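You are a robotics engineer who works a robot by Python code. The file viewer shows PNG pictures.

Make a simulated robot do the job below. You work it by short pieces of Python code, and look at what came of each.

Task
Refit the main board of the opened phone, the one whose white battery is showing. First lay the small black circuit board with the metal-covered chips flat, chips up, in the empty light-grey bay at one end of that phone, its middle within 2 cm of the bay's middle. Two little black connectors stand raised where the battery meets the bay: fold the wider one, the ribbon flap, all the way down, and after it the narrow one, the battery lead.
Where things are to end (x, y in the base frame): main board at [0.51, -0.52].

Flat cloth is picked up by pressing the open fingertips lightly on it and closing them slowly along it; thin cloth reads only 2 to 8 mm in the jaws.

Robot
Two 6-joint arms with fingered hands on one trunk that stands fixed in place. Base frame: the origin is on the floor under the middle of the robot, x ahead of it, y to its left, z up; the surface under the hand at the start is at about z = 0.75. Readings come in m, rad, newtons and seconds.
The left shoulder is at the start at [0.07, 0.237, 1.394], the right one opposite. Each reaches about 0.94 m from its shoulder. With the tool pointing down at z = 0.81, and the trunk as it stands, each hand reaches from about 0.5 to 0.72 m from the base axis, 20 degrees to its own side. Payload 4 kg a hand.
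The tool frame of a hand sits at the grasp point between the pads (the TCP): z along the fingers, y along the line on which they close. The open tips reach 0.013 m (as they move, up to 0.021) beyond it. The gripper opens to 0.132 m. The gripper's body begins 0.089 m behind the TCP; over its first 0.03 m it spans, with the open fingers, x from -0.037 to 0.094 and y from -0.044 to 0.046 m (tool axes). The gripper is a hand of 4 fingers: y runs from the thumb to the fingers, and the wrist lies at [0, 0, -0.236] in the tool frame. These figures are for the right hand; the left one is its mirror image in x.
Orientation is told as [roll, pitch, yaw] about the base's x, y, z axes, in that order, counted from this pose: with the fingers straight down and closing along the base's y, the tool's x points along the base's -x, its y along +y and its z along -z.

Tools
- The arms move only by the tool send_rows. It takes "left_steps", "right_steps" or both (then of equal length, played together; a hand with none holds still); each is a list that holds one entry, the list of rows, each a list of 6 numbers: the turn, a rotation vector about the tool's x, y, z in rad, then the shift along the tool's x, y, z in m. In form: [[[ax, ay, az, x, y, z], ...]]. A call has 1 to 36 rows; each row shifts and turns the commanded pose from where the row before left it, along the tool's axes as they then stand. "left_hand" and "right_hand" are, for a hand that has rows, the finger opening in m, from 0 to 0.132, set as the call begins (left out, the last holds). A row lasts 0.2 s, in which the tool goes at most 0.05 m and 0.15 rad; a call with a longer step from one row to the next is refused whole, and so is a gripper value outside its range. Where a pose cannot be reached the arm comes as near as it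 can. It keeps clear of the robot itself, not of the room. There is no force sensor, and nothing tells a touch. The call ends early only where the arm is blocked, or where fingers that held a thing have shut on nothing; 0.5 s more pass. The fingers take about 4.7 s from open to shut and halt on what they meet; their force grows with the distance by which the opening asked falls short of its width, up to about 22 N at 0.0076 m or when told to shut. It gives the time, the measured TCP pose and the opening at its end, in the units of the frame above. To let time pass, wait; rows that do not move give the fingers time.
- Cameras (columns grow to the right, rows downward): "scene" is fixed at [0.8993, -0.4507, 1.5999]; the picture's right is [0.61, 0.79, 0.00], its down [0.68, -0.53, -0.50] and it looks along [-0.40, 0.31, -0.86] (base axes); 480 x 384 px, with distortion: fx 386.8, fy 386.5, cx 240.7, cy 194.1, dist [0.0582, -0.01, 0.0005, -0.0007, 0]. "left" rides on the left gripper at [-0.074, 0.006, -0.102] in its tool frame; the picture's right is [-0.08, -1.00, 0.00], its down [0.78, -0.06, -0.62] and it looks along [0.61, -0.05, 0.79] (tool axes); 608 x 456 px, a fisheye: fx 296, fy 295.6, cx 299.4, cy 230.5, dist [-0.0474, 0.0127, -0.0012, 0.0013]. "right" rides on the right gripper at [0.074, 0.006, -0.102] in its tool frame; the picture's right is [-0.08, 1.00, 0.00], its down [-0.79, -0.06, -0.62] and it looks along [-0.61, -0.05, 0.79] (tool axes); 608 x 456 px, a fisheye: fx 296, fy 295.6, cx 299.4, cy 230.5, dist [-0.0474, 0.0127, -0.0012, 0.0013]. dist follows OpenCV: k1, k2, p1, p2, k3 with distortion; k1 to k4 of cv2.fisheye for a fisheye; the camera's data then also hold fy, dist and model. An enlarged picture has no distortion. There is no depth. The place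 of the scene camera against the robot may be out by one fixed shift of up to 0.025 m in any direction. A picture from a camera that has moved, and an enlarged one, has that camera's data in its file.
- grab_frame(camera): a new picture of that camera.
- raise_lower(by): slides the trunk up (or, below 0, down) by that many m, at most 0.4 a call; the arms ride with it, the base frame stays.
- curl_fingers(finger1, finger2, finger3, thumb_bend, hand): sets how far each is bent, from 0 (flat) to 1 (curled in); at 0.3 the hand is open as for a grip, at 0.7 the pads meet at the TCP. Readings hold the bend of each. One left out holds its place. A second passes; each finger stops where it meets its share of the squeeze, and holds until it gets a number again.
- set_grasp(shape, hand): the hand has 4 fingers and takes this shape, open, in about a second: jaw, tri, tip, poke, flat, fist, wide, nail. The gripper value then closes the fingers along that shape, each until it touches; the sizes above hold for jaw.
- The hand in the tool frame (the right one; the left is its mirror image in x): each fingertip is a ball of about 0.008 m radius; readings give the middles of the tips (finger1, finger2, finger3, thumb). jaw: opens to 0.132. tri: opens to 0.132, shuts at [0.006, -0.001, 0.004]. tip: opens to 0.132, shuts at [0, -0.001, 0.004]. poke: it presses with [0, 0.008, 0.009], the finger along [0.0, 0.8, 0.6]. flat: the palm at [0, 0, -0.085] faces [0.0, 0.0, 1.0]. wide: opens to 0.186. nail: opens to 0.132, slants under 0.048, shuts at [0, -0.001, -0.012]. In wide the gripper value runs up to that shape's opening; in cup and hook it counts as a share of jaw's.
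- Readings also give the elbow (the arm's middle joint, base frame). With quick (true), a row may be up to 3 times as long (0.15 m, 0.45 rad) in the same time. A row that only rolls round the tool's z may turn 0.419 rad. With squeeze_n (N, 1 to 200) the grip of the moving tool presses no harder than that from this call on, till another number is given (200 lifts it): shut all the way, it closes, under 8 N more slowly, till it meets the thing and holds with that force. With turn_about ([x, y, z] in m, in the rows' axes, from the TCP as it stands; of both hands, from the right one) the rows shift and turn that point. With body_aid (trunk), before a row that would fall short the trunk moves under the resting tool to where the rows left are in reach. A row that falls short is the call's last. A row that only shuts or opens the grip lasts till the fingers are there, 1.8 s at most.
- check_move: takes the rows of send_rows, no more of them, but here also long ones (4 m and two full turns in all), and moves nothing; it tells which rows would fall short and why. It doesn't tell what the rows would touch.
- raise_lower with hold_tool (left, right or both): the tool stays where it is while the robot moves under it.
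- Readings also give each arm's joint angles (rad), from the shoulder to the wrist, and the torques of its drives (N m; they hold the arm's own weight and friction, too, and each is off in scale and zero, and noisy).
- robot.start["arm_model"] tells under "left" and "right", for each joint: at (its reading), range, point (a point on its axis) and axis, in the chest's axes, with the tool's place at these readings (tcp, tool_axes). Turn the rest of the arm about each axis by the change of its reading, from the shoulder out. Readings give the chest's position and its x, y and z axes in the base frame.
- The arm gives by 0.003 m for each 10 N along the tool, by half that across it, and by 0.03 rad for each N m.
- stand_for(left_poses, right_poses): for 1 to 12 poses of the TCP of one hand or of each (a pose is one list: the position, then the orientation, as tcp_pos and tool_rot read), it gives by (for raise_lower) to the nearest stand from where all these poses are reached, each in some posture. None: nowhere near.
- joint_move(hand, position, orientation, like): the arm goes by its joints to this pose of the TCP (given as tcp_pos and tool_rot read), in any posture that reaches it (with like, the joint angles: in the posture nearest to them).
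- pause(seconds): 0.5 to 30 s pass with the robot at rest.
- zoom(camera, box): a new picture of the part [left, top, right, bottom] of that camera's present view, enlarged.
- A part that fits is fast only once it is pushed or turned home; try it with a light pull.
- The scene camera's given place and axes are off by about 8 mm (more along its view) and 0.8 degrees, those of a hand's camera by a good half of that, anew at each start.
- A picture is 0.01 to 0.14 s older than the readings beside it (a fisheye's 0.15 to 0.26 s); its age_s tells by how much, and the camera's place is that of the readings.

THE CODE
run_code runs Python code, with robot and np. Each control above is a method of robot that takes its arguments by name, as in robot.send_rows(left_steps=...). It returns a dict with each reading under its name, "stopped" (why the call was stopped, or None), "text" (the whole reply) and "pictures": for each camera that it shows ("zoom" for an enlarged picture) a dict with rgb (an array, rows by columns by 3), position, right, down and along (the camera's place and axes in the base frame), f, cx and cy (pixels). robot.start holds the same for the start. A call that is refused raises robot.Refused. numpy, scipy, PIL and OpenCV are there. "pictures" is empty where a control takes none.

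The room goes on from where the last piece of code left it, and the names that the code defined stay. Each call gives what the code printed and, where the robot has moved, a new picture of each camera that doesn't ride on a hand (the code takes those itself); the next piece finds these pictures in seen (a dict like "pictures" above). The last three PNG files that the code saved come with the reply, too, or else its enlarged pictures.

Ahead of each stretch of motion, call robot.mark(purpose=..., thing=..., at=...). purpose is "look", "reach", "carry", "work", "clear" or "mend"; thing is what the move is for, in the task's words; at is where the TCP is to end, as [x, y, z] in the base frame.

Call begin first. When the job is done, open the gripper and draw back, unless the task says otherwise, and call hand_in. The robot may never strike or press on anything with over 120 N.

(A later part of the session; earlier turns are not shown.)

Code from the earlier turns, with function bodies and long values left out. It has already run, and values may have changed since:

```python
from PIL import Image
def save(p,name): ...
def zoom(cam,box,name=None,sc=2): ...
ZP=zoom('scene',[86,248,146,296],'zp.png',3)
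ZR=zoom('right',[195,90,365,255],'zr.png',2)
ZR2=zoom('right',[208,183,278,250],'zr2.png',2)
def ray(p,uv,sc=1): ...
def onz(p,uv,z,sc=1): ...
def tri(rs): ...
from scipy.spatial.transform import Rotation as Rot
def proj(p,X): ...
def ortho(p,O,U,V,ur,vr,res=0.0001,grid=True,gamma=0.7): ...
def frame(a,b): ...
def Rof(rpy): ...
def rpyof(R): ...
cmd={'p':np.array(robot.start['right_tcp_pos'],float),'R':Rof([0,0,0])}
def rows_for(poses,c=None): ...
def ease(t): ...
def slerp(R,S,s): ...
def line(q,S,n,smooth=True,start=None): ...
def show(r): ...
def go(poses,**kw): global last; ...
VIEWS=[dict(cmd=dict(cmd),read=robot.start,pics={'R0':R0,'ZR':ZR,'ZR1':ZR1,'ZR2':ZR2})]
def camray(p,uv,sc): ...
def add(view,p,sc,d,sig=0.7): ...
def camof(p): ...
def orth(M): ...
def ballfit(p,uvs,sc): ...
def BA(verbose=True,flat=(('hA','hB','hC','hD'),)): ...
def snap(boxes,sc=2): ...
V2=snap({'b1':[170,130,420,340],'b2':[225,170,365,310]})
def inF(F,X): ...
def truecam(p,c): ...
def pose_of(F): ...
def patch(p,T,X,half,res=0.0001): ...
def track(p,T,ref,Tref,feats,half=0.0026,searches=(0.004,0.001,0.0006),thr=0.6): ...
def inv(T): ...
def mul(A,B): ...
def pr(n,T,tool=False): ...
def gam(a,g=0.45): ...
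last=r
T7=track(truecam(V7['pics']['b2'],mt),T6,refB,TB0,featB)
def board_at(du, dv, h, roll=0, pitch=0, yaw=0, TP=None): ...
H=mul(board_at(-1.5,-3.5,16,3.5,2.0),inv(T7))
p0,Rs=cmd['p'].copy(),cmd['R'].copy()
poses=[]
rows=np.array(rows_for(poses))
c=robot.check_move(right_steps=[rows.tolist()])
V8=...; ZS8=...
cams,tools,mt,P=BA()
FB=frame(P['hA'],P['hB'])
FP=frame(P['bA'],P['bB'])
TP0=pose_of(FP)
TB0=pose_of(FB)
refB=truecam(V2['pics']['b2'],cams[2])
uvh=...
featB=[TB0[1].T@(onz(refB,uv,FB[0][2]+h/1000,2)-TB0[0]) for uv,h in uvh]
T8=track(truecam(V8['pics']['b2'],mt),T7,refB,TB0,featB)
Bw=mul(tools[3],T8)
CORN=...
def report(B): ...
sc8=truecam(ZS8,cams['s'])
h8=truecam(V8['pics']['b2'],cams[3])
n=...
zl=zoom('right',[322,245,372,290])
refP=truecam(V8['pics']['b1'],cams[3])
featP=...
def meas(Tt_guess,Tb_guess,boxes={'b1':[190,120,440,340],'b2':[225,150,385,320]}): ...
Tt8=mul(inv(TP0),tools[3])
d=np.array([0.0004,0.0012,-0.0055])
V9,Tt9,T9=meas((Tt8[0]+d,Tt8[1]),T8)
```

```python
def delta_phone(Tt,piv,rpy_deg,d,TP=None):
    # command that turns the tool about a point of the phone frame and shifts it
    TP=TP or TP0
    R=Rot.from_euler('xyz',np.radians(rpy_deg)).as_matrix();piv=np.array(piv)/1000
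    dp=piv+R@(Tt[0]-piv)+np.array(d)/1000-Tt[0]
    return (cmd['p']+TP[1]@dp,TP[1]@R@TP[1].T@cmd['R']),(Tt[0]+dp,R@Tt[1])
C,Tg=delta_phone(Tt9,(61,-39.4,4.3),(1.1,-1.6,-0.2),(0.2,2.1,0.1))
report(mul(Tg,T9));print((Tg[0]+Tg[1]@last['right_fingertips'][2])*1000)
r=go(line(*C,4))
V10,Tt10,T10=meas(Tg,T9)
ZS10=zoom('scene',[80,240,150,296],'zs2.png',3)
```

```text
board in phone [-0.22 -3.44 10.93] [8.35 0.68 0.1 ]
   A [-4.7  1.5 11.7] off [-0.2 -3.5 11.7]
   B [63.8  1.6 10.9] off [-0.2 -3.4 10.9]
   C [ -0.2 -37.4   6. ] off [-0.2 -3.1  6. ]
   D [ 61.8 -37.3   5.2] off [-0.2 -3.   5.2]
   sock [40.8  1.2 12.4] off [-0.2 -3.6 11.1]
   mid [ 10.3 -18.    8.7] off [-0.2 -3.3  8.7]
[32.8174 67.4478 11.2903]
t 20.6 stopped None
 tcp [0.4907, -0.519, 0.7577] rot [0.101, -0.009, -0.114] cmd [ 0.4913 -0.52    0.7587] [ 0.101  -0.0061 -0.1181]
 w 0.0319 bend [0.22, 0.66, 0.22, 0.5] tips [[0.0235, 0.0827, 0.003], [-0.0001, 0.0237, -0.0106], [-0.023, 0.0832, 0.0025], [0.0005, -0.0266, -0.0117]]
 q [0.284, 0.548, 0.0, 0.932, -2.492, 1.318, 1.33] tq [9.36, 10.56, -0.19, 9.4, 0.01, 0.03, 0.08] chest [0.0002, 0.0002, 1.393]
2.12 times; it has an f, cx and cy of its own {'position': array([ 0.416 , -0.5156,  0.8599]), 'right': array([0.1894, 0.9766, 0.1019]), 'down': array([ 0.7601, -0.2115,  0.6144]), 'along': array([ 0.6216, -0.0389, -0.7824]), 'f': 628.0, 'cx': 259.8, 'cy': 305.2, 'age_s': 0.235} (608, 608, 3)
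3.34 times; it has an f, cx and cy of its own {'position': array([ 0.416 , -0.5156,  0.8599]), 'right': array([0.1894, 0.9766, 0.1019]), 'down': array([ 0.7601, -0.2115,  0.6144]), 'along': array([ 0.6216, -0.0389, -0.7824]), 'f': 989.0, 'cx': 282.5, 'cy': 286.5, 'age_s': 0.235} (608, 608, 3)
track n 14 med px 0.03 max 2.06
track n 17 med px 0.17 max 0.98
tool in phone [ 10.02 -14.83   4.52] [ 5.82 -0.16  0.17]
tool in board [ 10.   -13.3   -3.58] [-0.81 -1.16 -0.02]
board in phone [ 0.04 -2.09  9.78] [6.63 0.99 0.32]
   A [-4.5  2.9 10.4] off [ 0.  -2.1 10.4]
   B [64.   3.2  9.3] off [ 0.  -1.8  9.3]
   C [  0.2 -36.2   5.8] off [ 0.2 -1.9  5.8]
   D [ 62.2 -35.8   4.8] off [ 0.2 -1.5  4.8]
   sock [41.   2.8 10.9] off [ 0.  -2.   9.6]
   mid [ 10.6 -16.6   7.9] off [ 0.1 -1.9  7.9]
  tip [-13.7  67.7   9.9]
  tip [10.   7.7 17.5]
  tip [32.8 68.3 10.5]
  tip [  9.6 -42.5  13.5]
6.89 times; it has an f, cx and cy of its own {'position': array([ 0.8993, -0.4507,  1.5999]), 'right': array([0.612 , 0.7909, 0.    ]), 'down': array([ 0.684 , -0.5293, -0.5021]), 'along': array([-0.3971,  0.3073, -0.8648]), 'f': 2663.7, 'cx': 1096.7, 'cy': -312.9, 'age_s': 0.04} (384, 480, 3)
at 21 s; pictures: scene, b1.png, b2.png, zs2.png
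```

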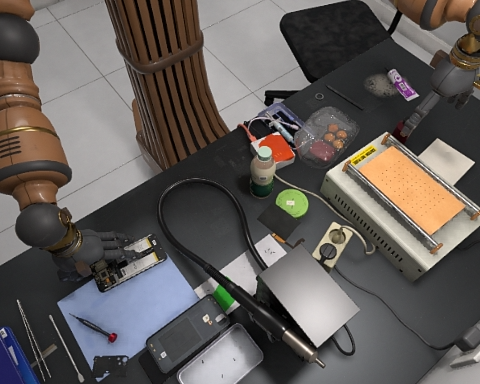

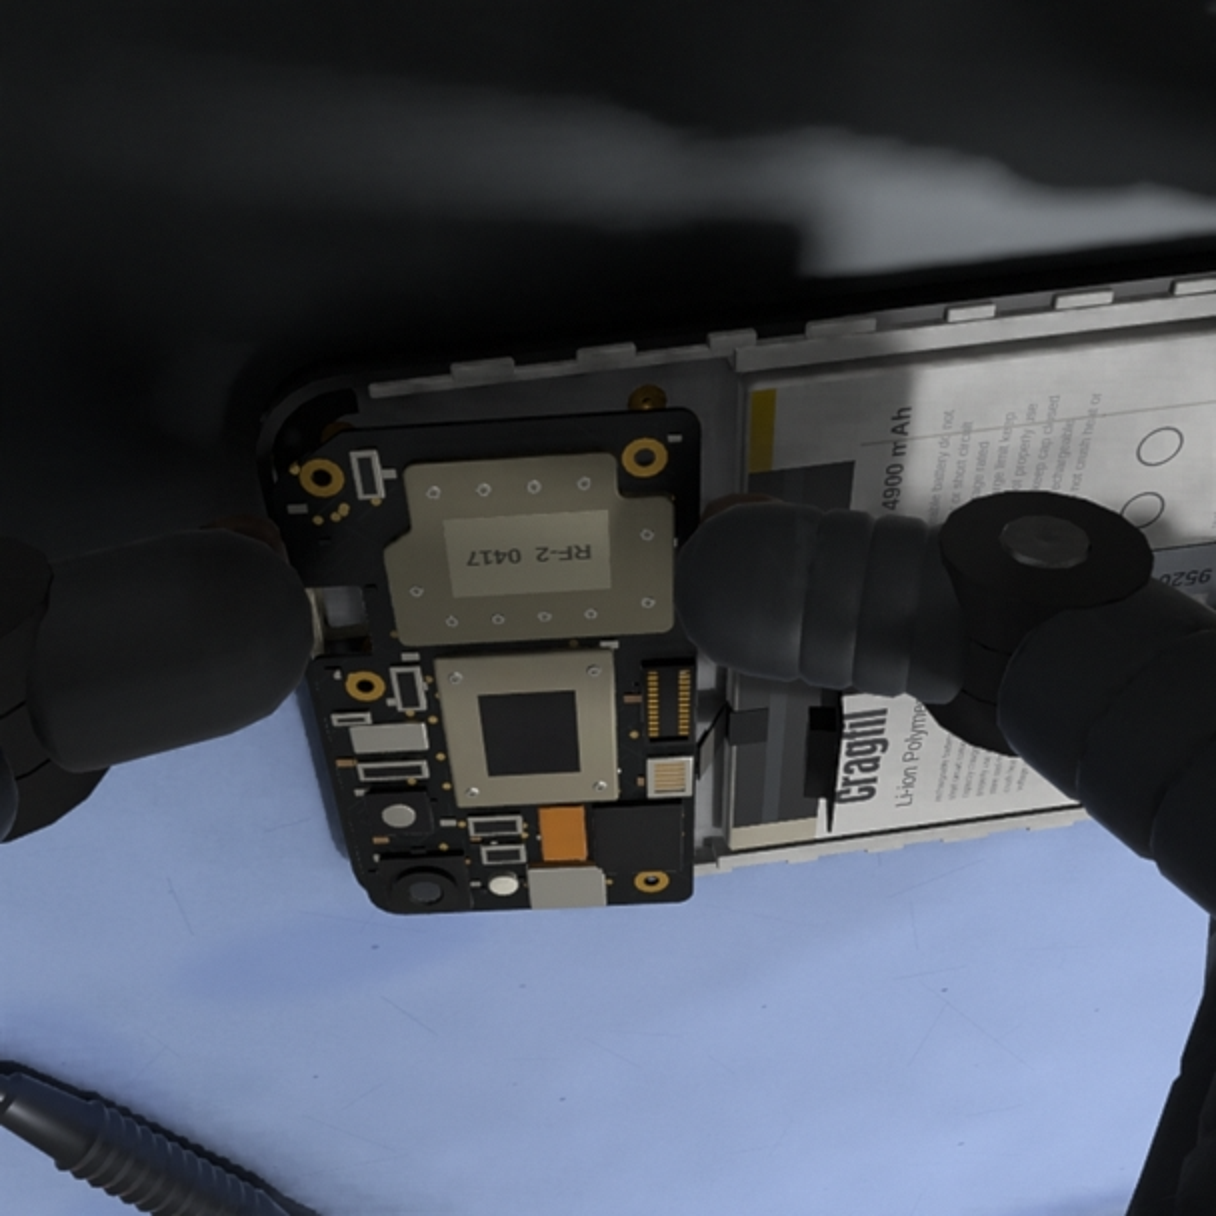

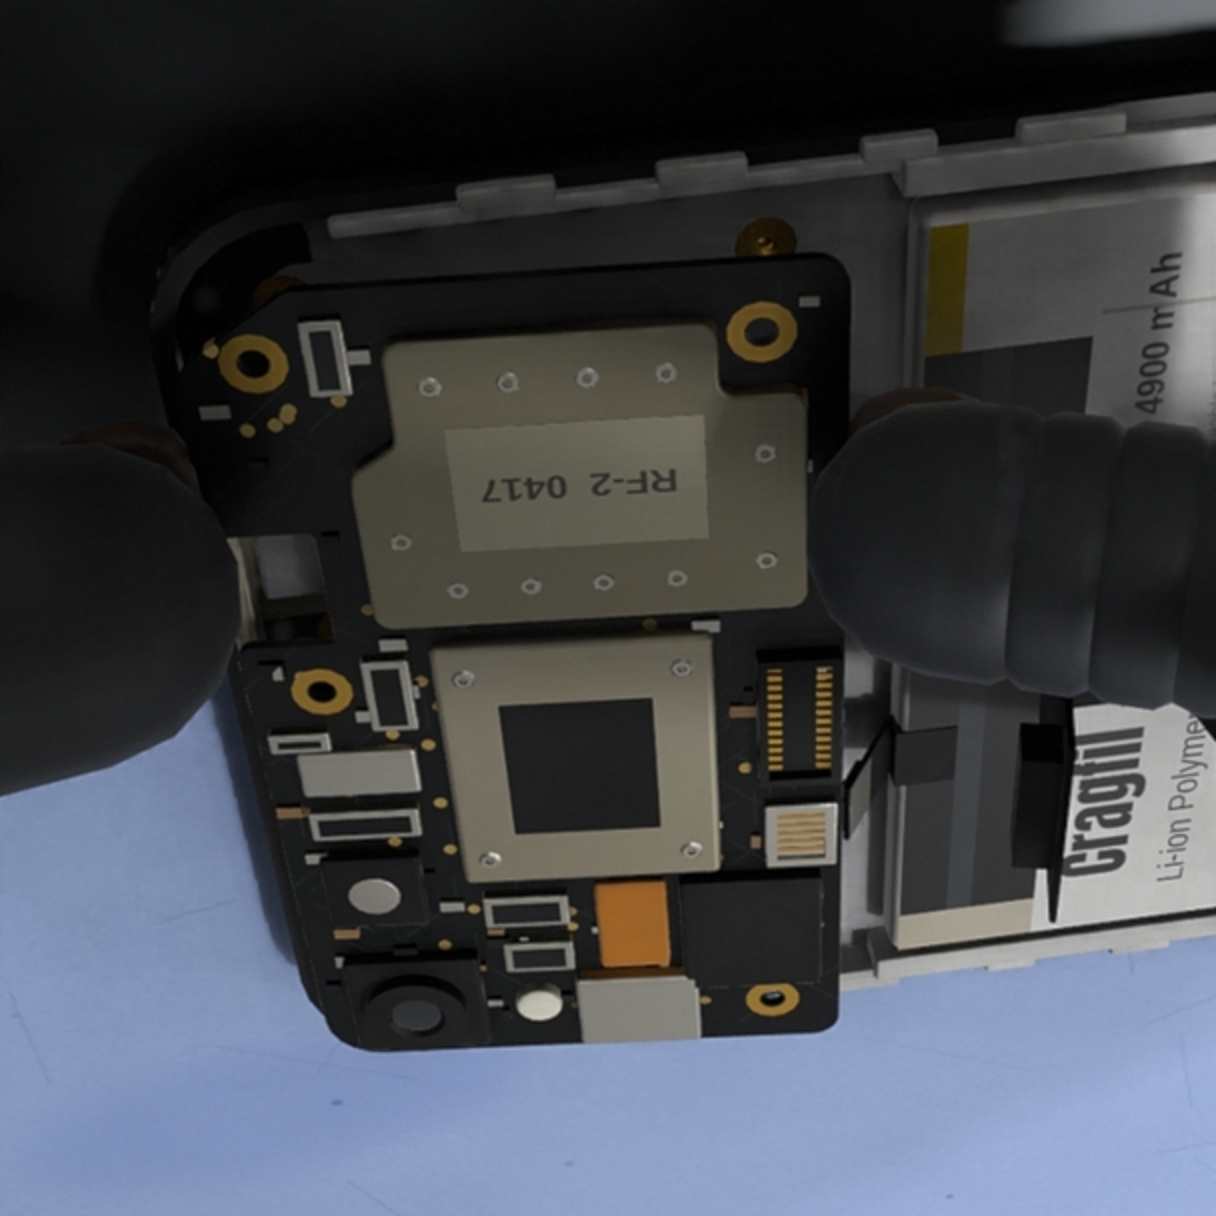

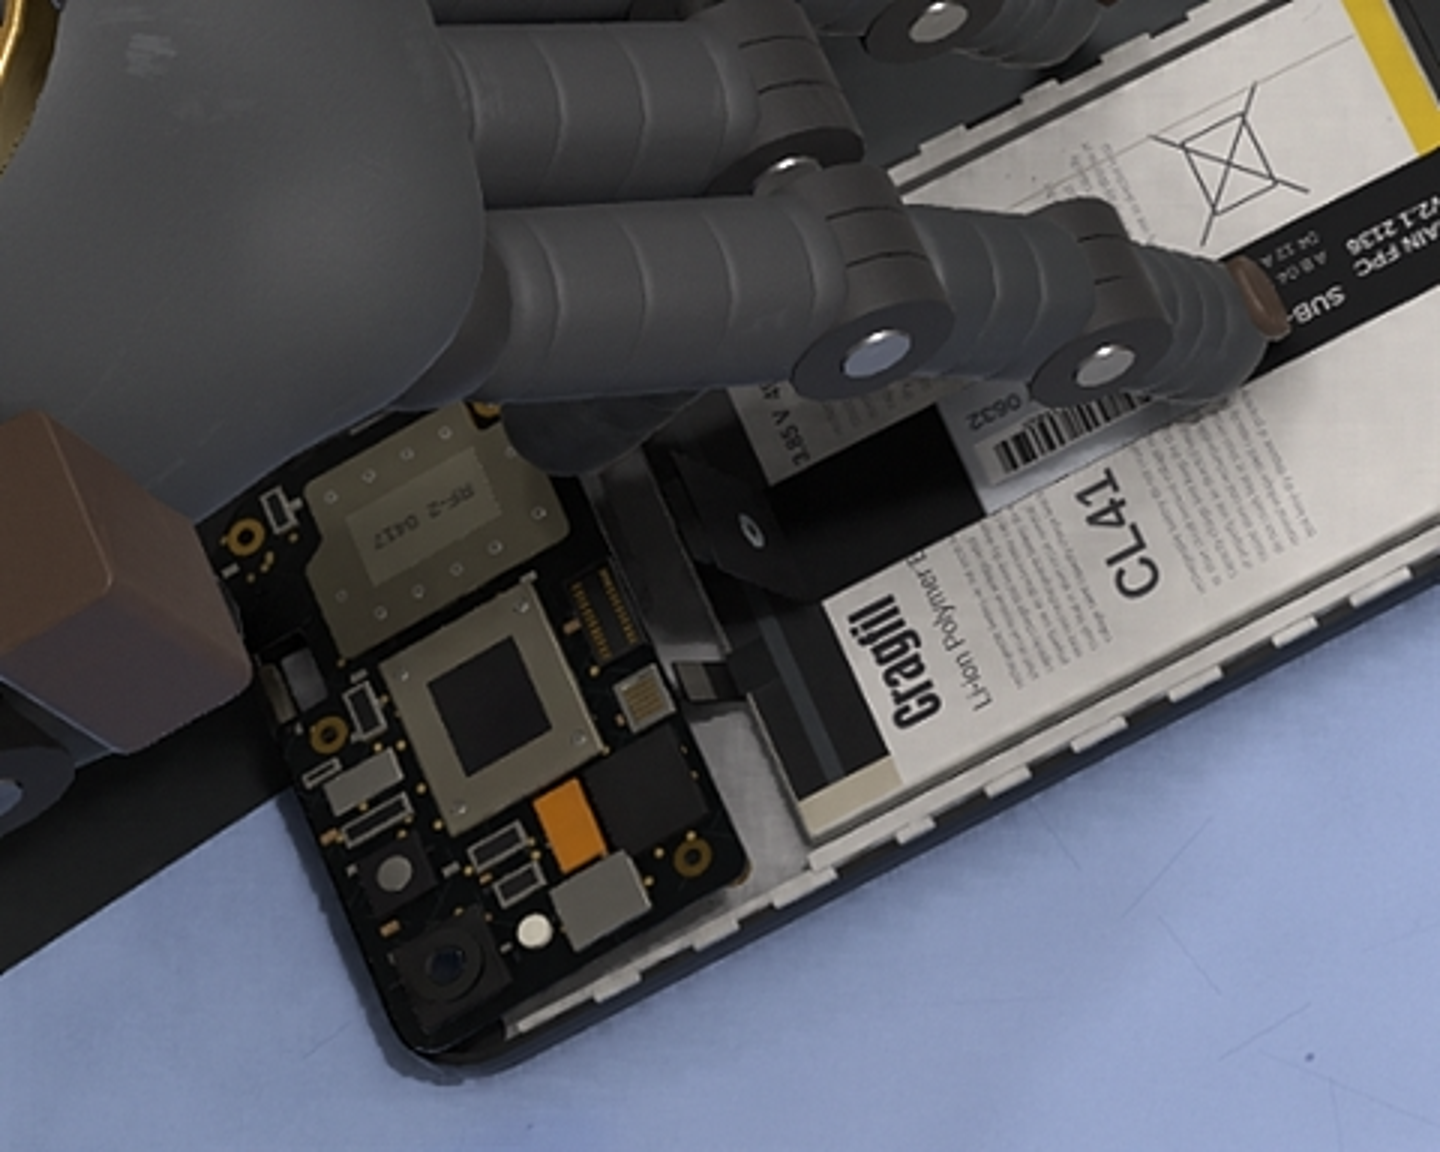

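```python
C,Tg=delta_phone(Tt10,(10,-16,8),(0,0,-0.2),(0,-0.9,0.3))
r=go(line(*C,2))
V11,Tt11,T11=meas(Tg,T10)
zl=zoom('right',[318,240,372,290]);Image.fromarray(gam(zl['rgb'],0.5)).resize((1216,1216),Image.BICUBIC).save('zl.png')
ZS11=zoom('scene',[80,240,150,296],'zs2.png',3)
```

```text
t 21.3 stopped None
 tcp [0.4892, -0.521, 0.7586] rot [0.101, -0.009, -0.123] cmd [ 0.4912 -0.5209  0.759 ] [ 0.101  -0.0061 -0.1216]
 w 0.0319 bend [0.22, 0.66, 0.22, 0.5] tips [[0.0235, 0.0827, 0.003], [-0.0001, 0.0237, -0.0106], [-0.023, 0.0832, 0.0025], [0.0005, -0.0266, -0.0117]]
 q [0.283, 0.552, 0.0, 0.93, -2.489, 1.318, 1.335] tq [9.73, 10.87, -0.25, 8.85, 0.02, 0.0, 0.12] chest [-0.0, 0.0002, 1.3931]
2.12 times; it has an f, cx and cy of its own {'position': array([ 0.4157, -0.5173,  0.86  ]), 'right': array([0.1971, 0.975 , 0.1024]), 'down': array([ 0.7589, -0.2178,  0.6138]), 'along': array([ 0.6207, -0.0433, -0.7828]), 'f': 628.0, 'cx': 259.8, 'cy': 305.2, 'age_s': 0.222} (608, 608, 3)
3.34 times; it has an f, cx and cy of its own {'position': array([ 0.4157, -0.5173,  0.86  ]), 'right': array([0.1971, 0.975 , 0.1024]), 'down': array([ 0.7589, -0.2178,  0.6138]), 'along': array([ 0.6207, -0.0433, -0.7828]), 'f': 989.0, 'cx': 282.5, 'cy': 286.5, 'age_s': 0.222} (608, 608, 3)
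track n 14 med px 0.08 max 1.3
track n 17 med px 0.16 max 1.29
tool in phone [  9.73 -16.27   4.99] [ 5.64 -0.6   0.14]
tool in board [ 10.   -13.3   -3.58] [-0.81 -1.15 -0.02]
board in phone [-0.29 -3.51 10.13] [6.46 0.54 0.28]
   A [-4.8  1.4 10.7] off [-0.3 -3.6 10.7]
   B [63.7  1.8 10.1] off [-0.3 -3.2 10.1]
   C [ -0.2 -37.6   6.3] off [-0.2 -3.3  6.3]
   D [ 61.8 -37.3   5.7] off [-0.2 -3.   5.7]
   sock [40.7  1.3 11.6] off [-0.3 -3.5 10.3]
   mid [ 10.3 -18.1   8.4] off [-0.2 -3.4  8.4]
  tip [-14.   66.3   9.9]
  tip [ 9.6  6.3 17.9]
  tip [32.5 66.8 10.9]
  tip [  9.2 -43.9  14. ]
7.66 times; it has an f, cx and cy of its own {'position': array([ 0.4157, -0.5173,  0.86  ]), 'right': array([0.1971, 0.975 , 0.1024]), 'down': array([ 0.7589, -0.2178,  0.6138]), 'along': array([ 0.6207, -0.0433, -0.7828]), 'f': 2268.1, 'cx': -57.4, 'cy': 29.7, 'age_s': 0.222} (608, 608, 3)
6.89 times; it has an f, cx and cy of its own {'position': array([ 0.8993, -0.4507,  1.5999]), 'right': array([0.612 , 0.7909, 0.    ]), 'down': array([ 0.684 , -0.5293, -0.5021]), 'along': array([-0.3971,  0.3073, -0.8648]), 'f': 2663.7, 'cx': 1096.7, 'cy': -312.9, 'age_s': 0.06} (384, 480, 3)
at 21 s; pictures: scene, b2.png, zl.png, zs2.png
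```

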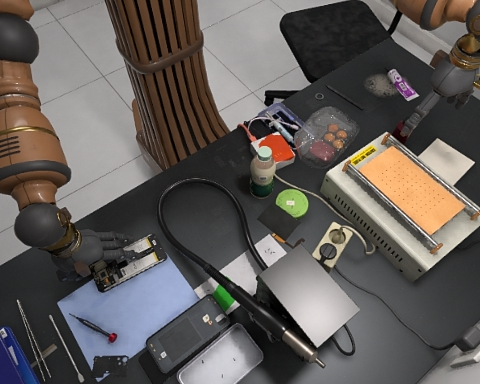

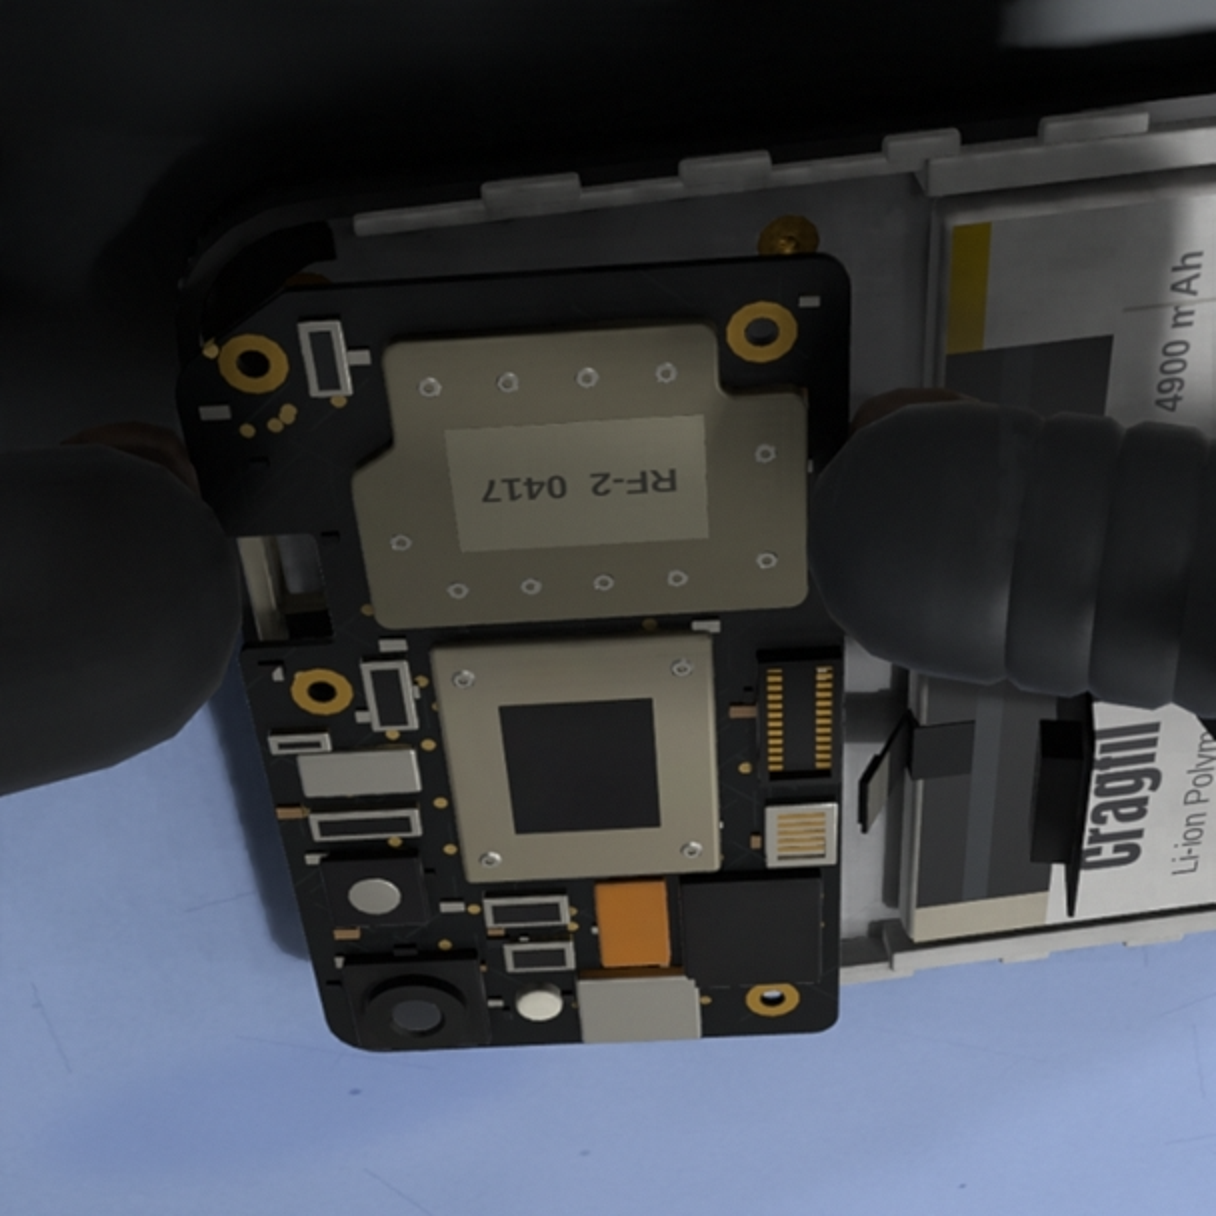

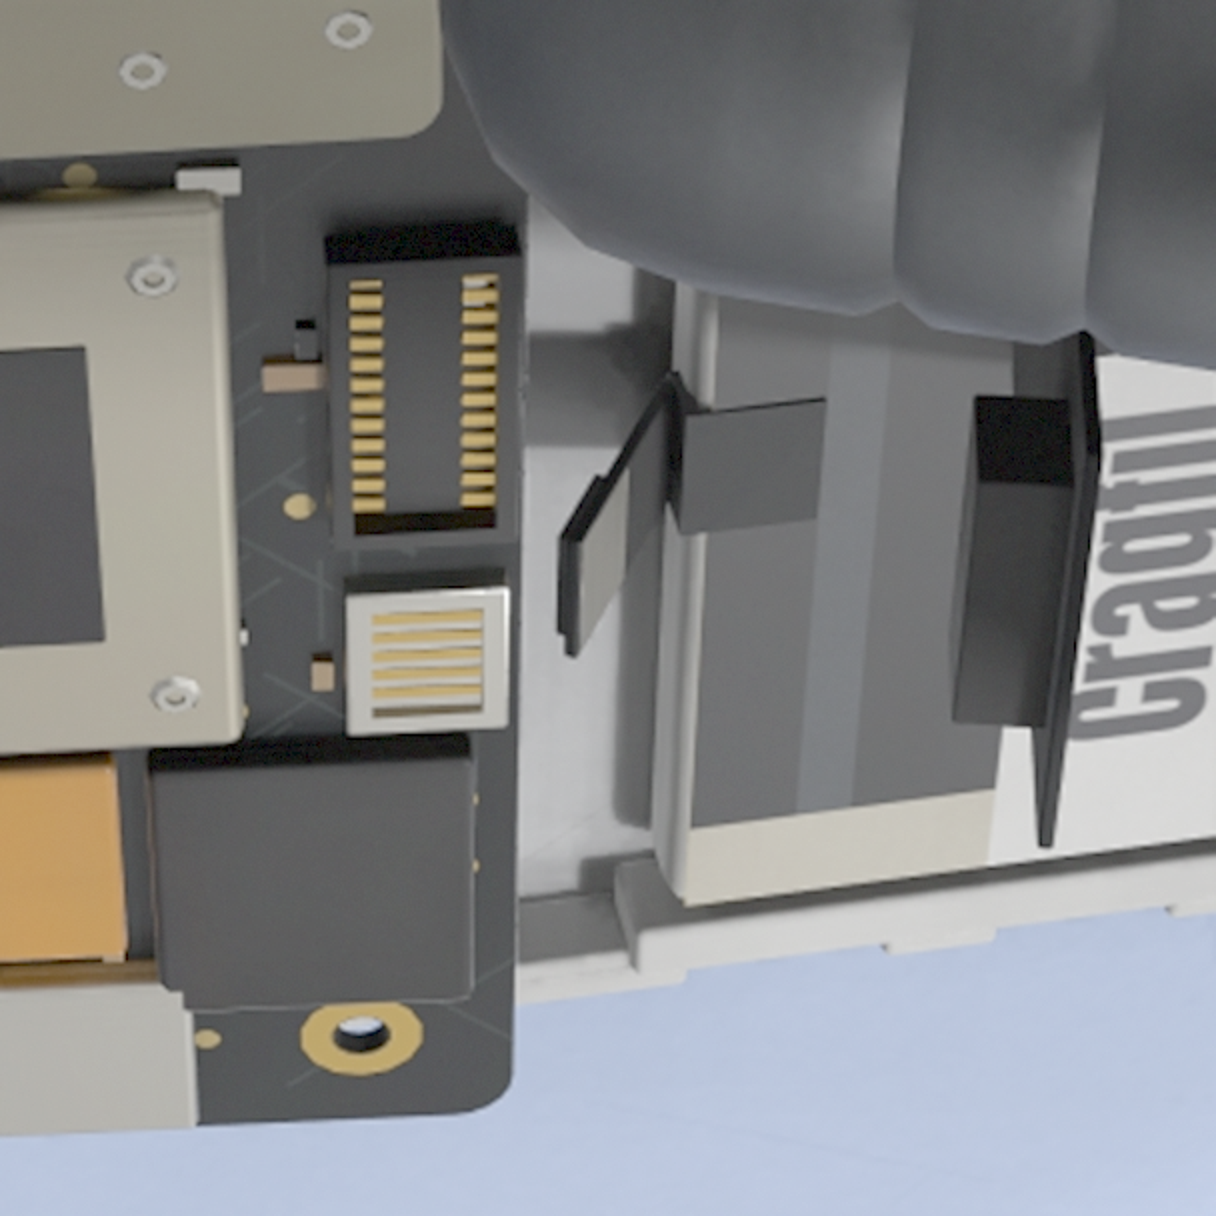

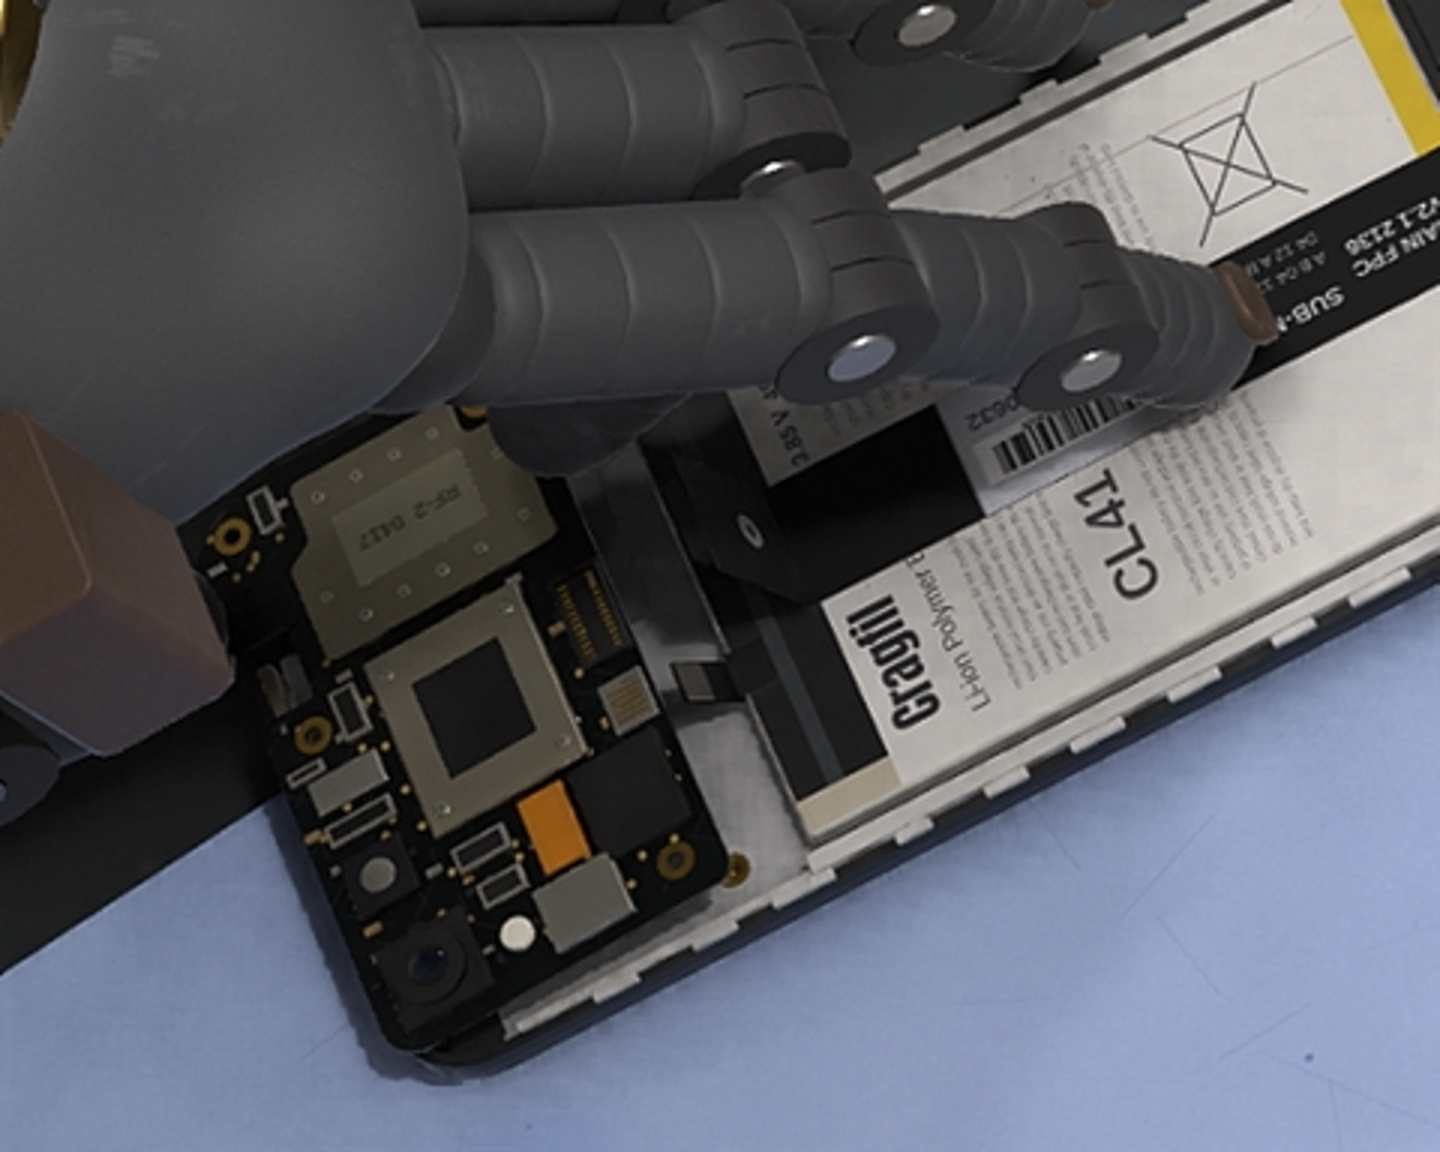

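```python
robot.mark(purpose='clear',thing='main board',at=[float(x) for x in cmd['p']])
r=go([(cmd['p'],cmd['R'])],right_hand=0.044)
V12=snap({'b1':[190,120,440,340],'b2':[225,150,385,320]})
Tt12=inv(track(truecam(V12['pics']['b1'],mt),inv(Tt11),refP,TP0,featP));pr('tool in phone',Tt12,True)
I=(np.zeros(3),np.eye(3))
try:
    T12=track(truecam(V12['pics']['b2'],mt),mul(inv(Tt12),board_at(0,-2.5,2.5,-4,0,0,I)),refB,TB0,featB);report(mul(Tt12,T12))
except Exception as e: print(e)
ZS12=zoom('scene',[80,240,150,296],'zs2.png',3)
```

```text
t 22.8 stopped None
 tcp [0.4895, -0.5211, 0.7586] rot [0.101, -0.009, -0.125] cmd [ 0.4912 -0.5209  0.759 ] [ 0.101  -0.0061 -0.1216]
 w 0.0424 bend [0.01, 0.61, 0.03, 0.42] tips [[0.0229, 0.1017, -0.0123], [0.0007, 0.0299, -0.0118], [-0.0234, 0.0996, -0.0096], [0.0, -0.0322, -0.0119]]
 q [0.283, 0.552, 0.0, 0.93, -2.489, 1.318, 1.337] tq [9.45, 10.05, -0.28, 9.3, 0.04, 0.1, 0.03] chest [0.0002, 0.0002, 1.3931]
2.12 times; it has an f, cx and cy of its own {'position': array([ 0.416 , -0.5172,  0.86  ]), 'right': array([0.1978, 0.975 , 0.1013]), 'down': array([ 0.7588, -0.2177,  0.6139]), 'along': array([ 0.6206, -0.0447, -0.7828]), 'f': 628.0, 'cx': 259.8, 'cy': 305.2, 'age_s': 0.249} (608, 608, 3)
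3.34 times; it has an f, cx and cy of its own {'position': array([ 0.416 , -0.5172,  0.86  ]), 'right': array([0.1978, 0.975 , 0.1013]), 'down': array([ 0.7588, -0.2177,  0.6139]), 'along': array([ 0.6206, -0.0447, -0.7828]), 'f': 989.0, 'cx': 282.5, 'cy': 286.5, 'age_s': 0.249} (608, 608, 3)
track n 14 med px 0.1 max 1.14
tool in phone [  9.62 -16.71   4.24] [ 5.61 -0.64 -0.4 ]
track n 17 med px 0.11 max 0.47
board in phone [-0.37 -2.72  2.34] [-2.32 -0.06 -0.45]
   A [-4.8  2.3  2.1] off [-0.3 -2.7  2.1]
   B [63.7  1.8  2.2] off [-0.3 -3.2  2.2]
   C [ -0.6 -37.    3.7] off [-0.6 -2.7  3.7]
   D [ 61.4 -37.5   3.8] off [-0.6 -3.2  3.8]
   sock [40.7  1.8  3.5] off [-0.3 -3.   2.2]
   mid [ 10.  -17.5   2.9] off [-0.5 -2.8  2.9]
6.89 times; it has an f, cx and cy of its own {'position': array([ 0.8993, -0.4507,  1.5999]), 'right': array([0.612 , 0.7909, 0.    ]), 'down': array([ 0.684 , -0.5293, -0.5021]), 'along': array([-0.3971,  0.3073, -0.8648]), 'f': 2663.7, 'cx': 1096.7, 'cy': -312.9, 'age_s': 0.087} (384, 480, 3)
at 23 s; pictures: scene, b1.png, b2.png, zs2.png
```

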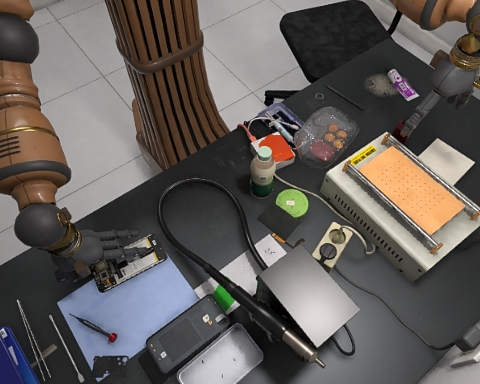

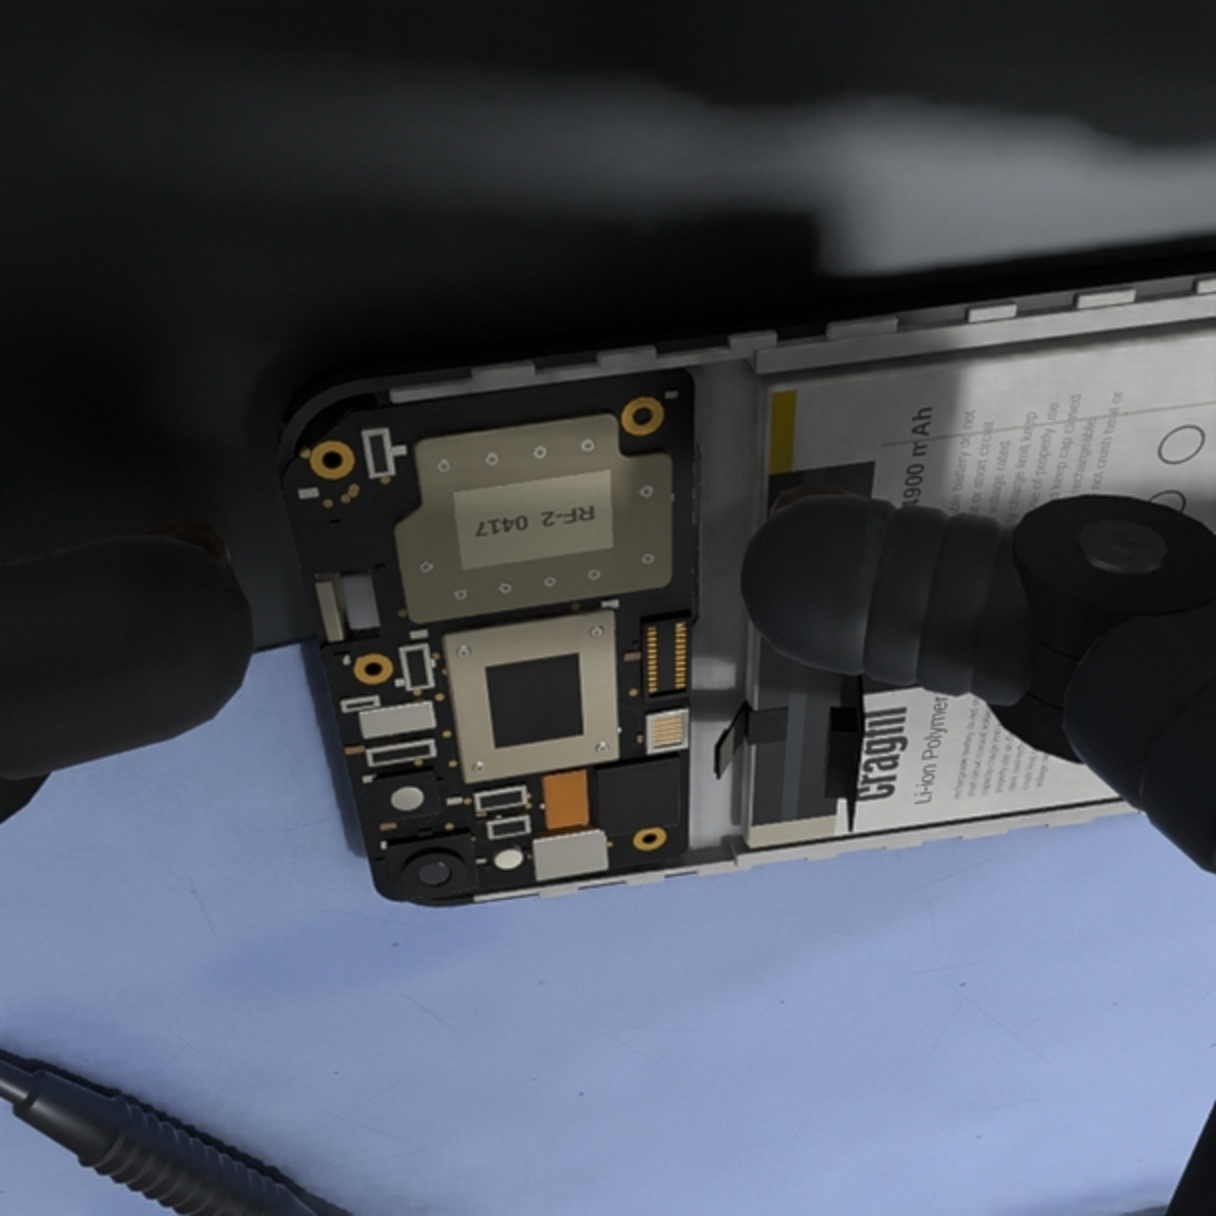

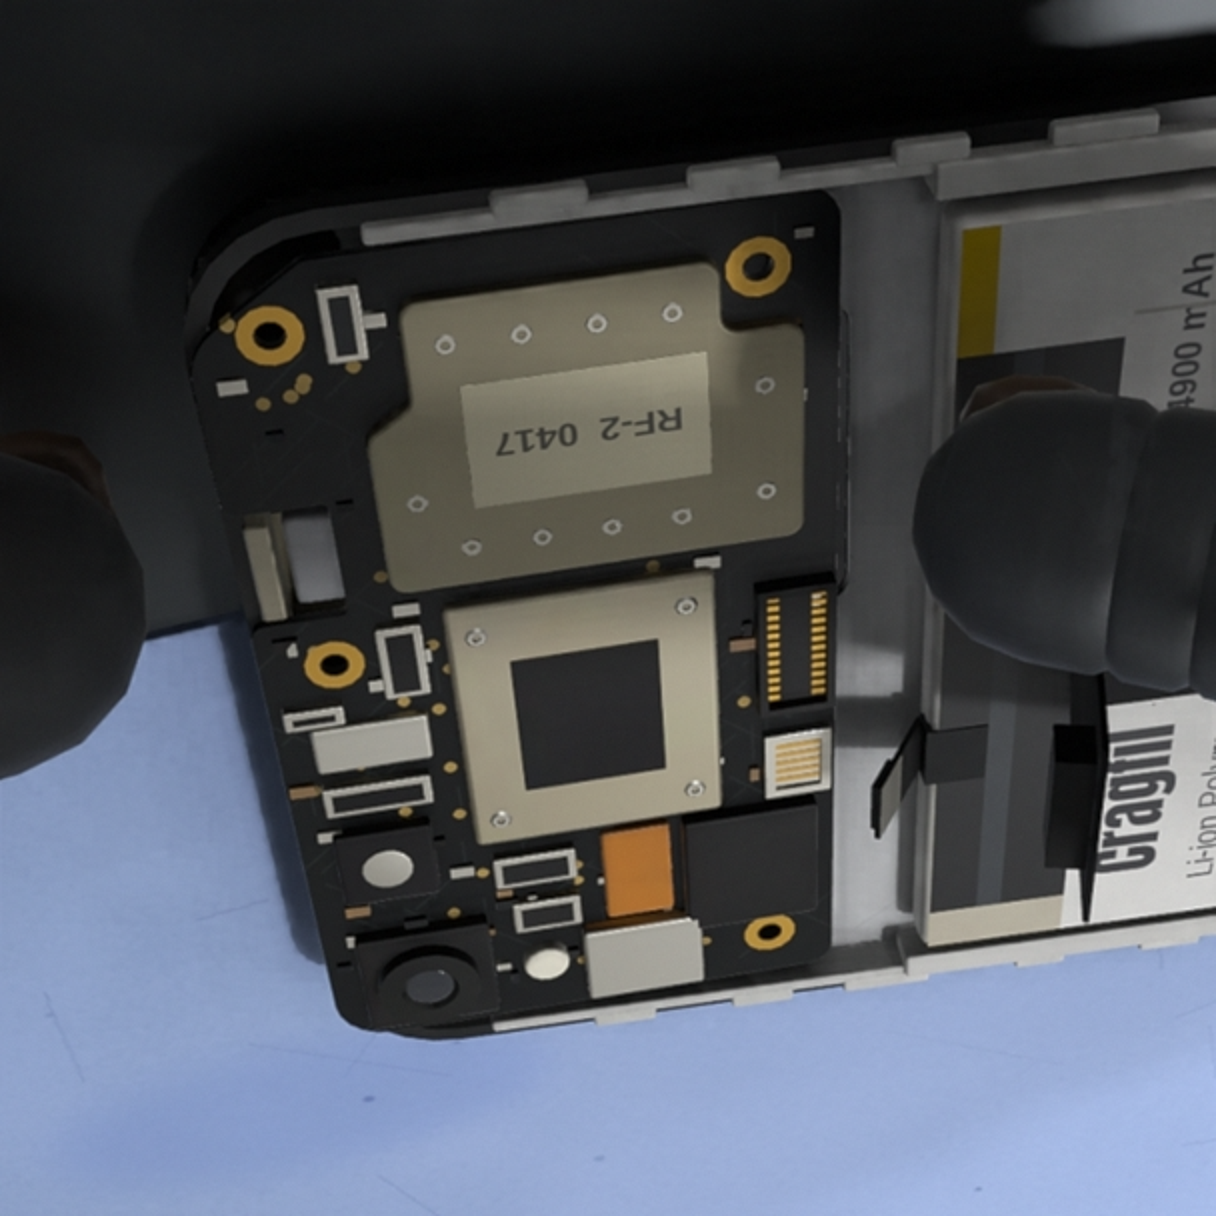

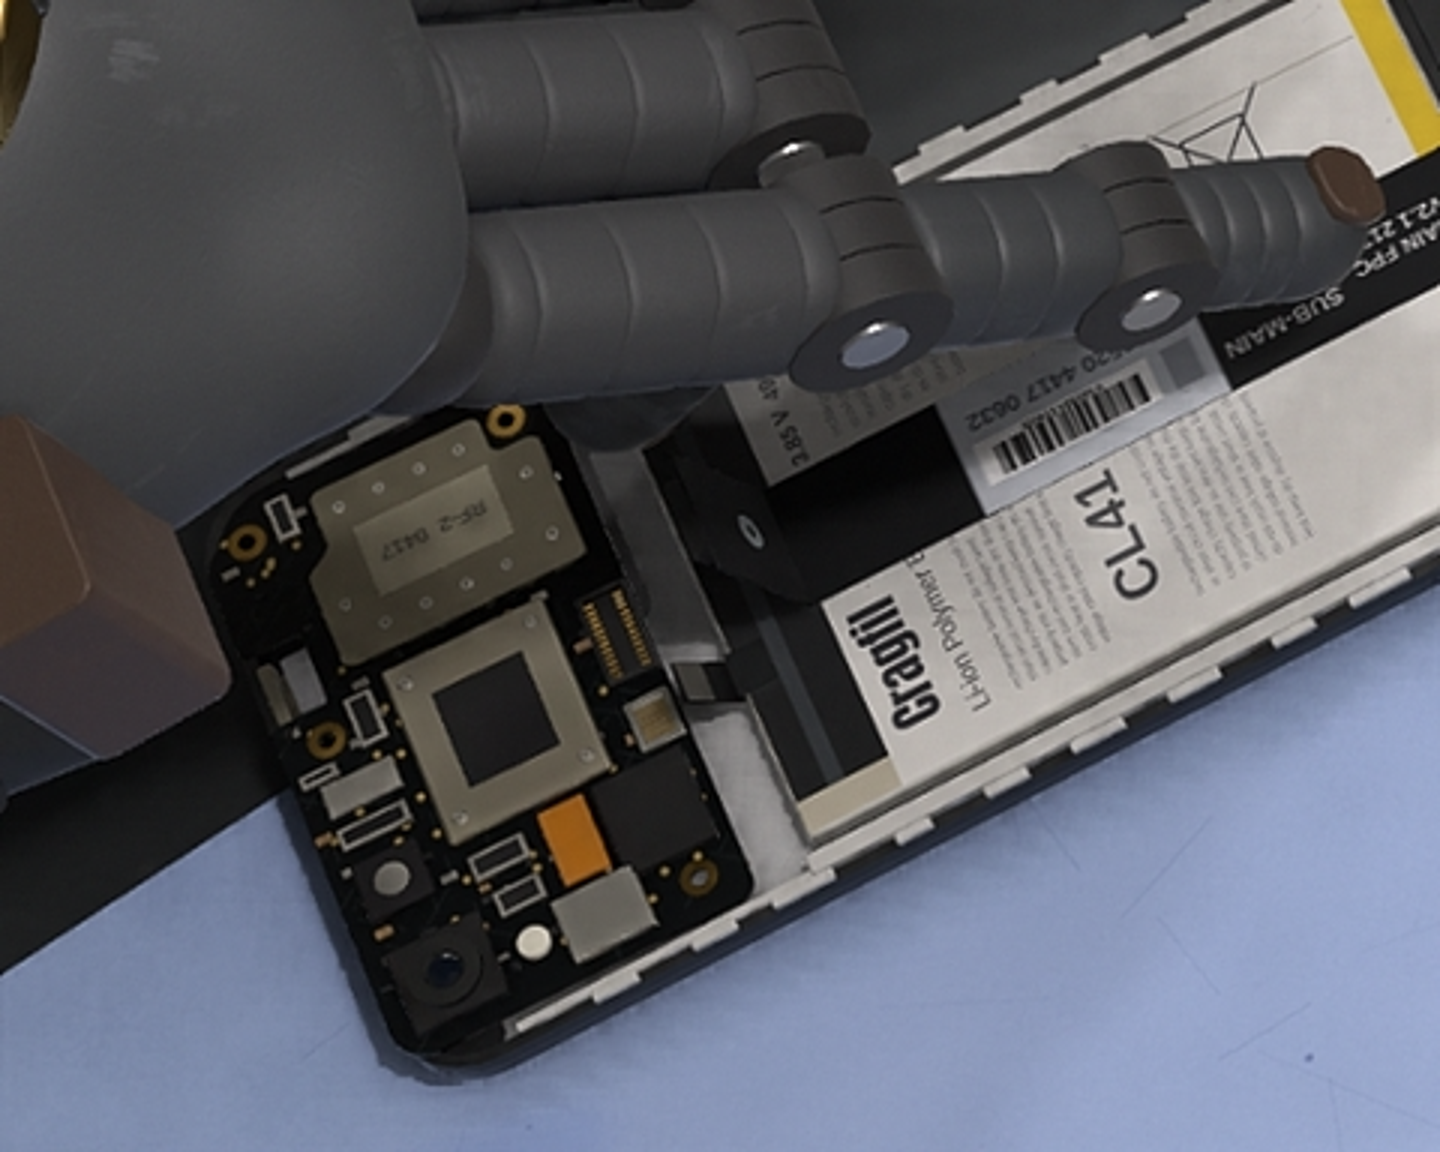

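```python
def cmd_for(Tt,Tdes,TP=None):
    # command that takes the tool from its measured pose in the phone frame to the wanted one
    TP=TP or TP0
    return cmd['p']+TP[1]@(Tdes[0]-Tt[0]),TP[1]@Tdes[1]
Td=(np.array([0.030,-0.026,0.050]),Rof([0,0,0]))
C=cmd_for(Tt12,Td)
p0,Rs=cmd['p'].copy(),cmd['R'].copy();n=9;poses=[]
for i in range(1,n+1):
    t=i/n;q=p0+(C[0]-p0)*ease((t-0.35)/0.65);q[2]=p0[2]+(C[0][2]-p0[2])*ease(t/0.9)
    poses.append((q,slerp(Rs,C[1],ease((t-0.2)/0.8))))
robot.mark(purpose='clear',thing='main board',at=[float(x) for x in C[0]])
r=go(poses)
robot.mark(purpose='reach',thing='main board',at=[float(C[0][0]),float(C[0][1]),0.769])
r=robot.set_grasp(shape='poke',hand='right');last=r;show(r)
V13=snap({'b1':[210,110,410,300],'b2':[240,130,370,260]})
Image.fromarray(gam(V13['pics']['R']['rgb'],0.7)).resize((1216,912),Image.BICUBIC).save('r1.png')
ZS13=zoom('scene',[40,210,160,306],'zs2.png',3)
Tt13=inv(track(truecam(V13['pics']['b1'],mt),inv(Td),refP,TP0,featP));pr('tool in phone',Tt13,True)
B12=mul(Tt12,T12)
T13=track(truecam(V13['pics']['b2'],mt),mul(inv(Tt13),B12),refB,TB0,featB);report(mul(Tt13,T13))
```

```text
t 24.9 stopped None
 tcp [0.5097, -0.5321, 0.8054] rot [0.001, 0.003, -0.116] cmd [ 0.5104 -0.5324  0.8048] [ 0.      0.     -0.1151]
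 w 0.0424 bend [0.01, 0.61, 0.0, 0.42] tips [[0.0236, 0.1041, -0.0127], [0.0007, 0.0299, -0.0118], [-0.0227, 0.1029, -0.013], [0.0, -0.0322, -0.0119]]
 q [0.307, 0.56, 0.0, 1.052, -2.604, 1.436, 1.417] tq [9.91, 10.09, -0.23, 9.56, -0.16, 0.14, 0.05] chest [0.0003, 0.0002, 1.3931]
t 26.5 stopped None
 tcp [0.5095, -0.532, 0.8054] rot [0.001, 0.003, -0.116] cmd [ 0.5104 -0.5324  0.8048] [ 0.      0.     -0.1151]
 w 0.0001 bend [0.81, 0.77, 0.81, 0.35] tips [[0.0228, 0.0098, -0.0329], [0.0001, 0.0128, -0.0277], [-0.023, 0.0091, -0.0322], [-0.0012, -0.0005, 0.0029]]
 q [0.307, 0.56, 0.0, 1.054, -2.604, 1.436, 1.419] tq [9.99, 10.59, -0.26, 9.62, -0.18, 0.06, 0.0] chest [0.0002, 0.0002, 1.3931]
2.70 times; it has an f, cx and cy of its own {'position': array([ 0.4369, -0.517 ,  0.9045]), 'right': array([0.1921, 0.9813, 0.0005]), 'down': array([ 0.775 , -0.1521,  0.6134]), 'along': array([ 0.6021, -0.1174, -0.7898]), 'f': 799.9, 'cx': 268.4, 'cy': 387.2, 'age_s': 0.248} (608, 608, 3)
4.38 times; it has an f, cx and cy of its own {'position': array([ 0.4369, -0.517 ,  0.9045]), 'right': array([0.1921, 0.9813, 0.0005]), 'down': array([ 0.775 , -0.1521,  0.6134]), 'along': array([ 0.6021, -0.1174, -0.7898]), 'f': 1296.7, 'cx': 276.7, 'cy': 473.8, 'age_s': 0.248} (608, 608, 3)
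4.02 times; it has an f, cx and cy of its own {'position': array([ 0.8993, -0.4507,  1.5999]), 'right': array([0.612 , 0.7909, 0.    ]), 'down': array([ 0.684 , -0.5293, -0.5021]), 'along': array([-0.3971,  0.3073, -0.8648]), 'f': 1555.4, 'cx': 798.1, 'cy': -62.9, 'age_s': 0.086} (384, 480, 3)
track n 7 med px 0.13 max 0.65
tool in phone [ 26.83 -23.83  54.08] [-1.55 -2.58 -0.54]
track n 6 med px 0.21 max 0.89
board in phone [-1.6  -3.26  4.85] [-2.35 -3.55 -0.45]
   A [-6.   1.8  4.4] off [-1.5 -3.2  4.4]
   B [62.3  1.2  8.6] off [-1.7 -3.8  8.6]
   C [ -2.  -37.5   6.3] off [-2.  -3.2  6.3]
   D [ 59.9 -38.   10.1] off [-2.1 -3.7 10.1]
   sock [39.3  1.3  8.5] off [-1.7 -3.5  7.2]
   mid [  8.7 -18.    6.1] off [-1.8 -3.3  6.1]
at 27 s; pictures: scene, b2.png, r1.png, zs2.png
```

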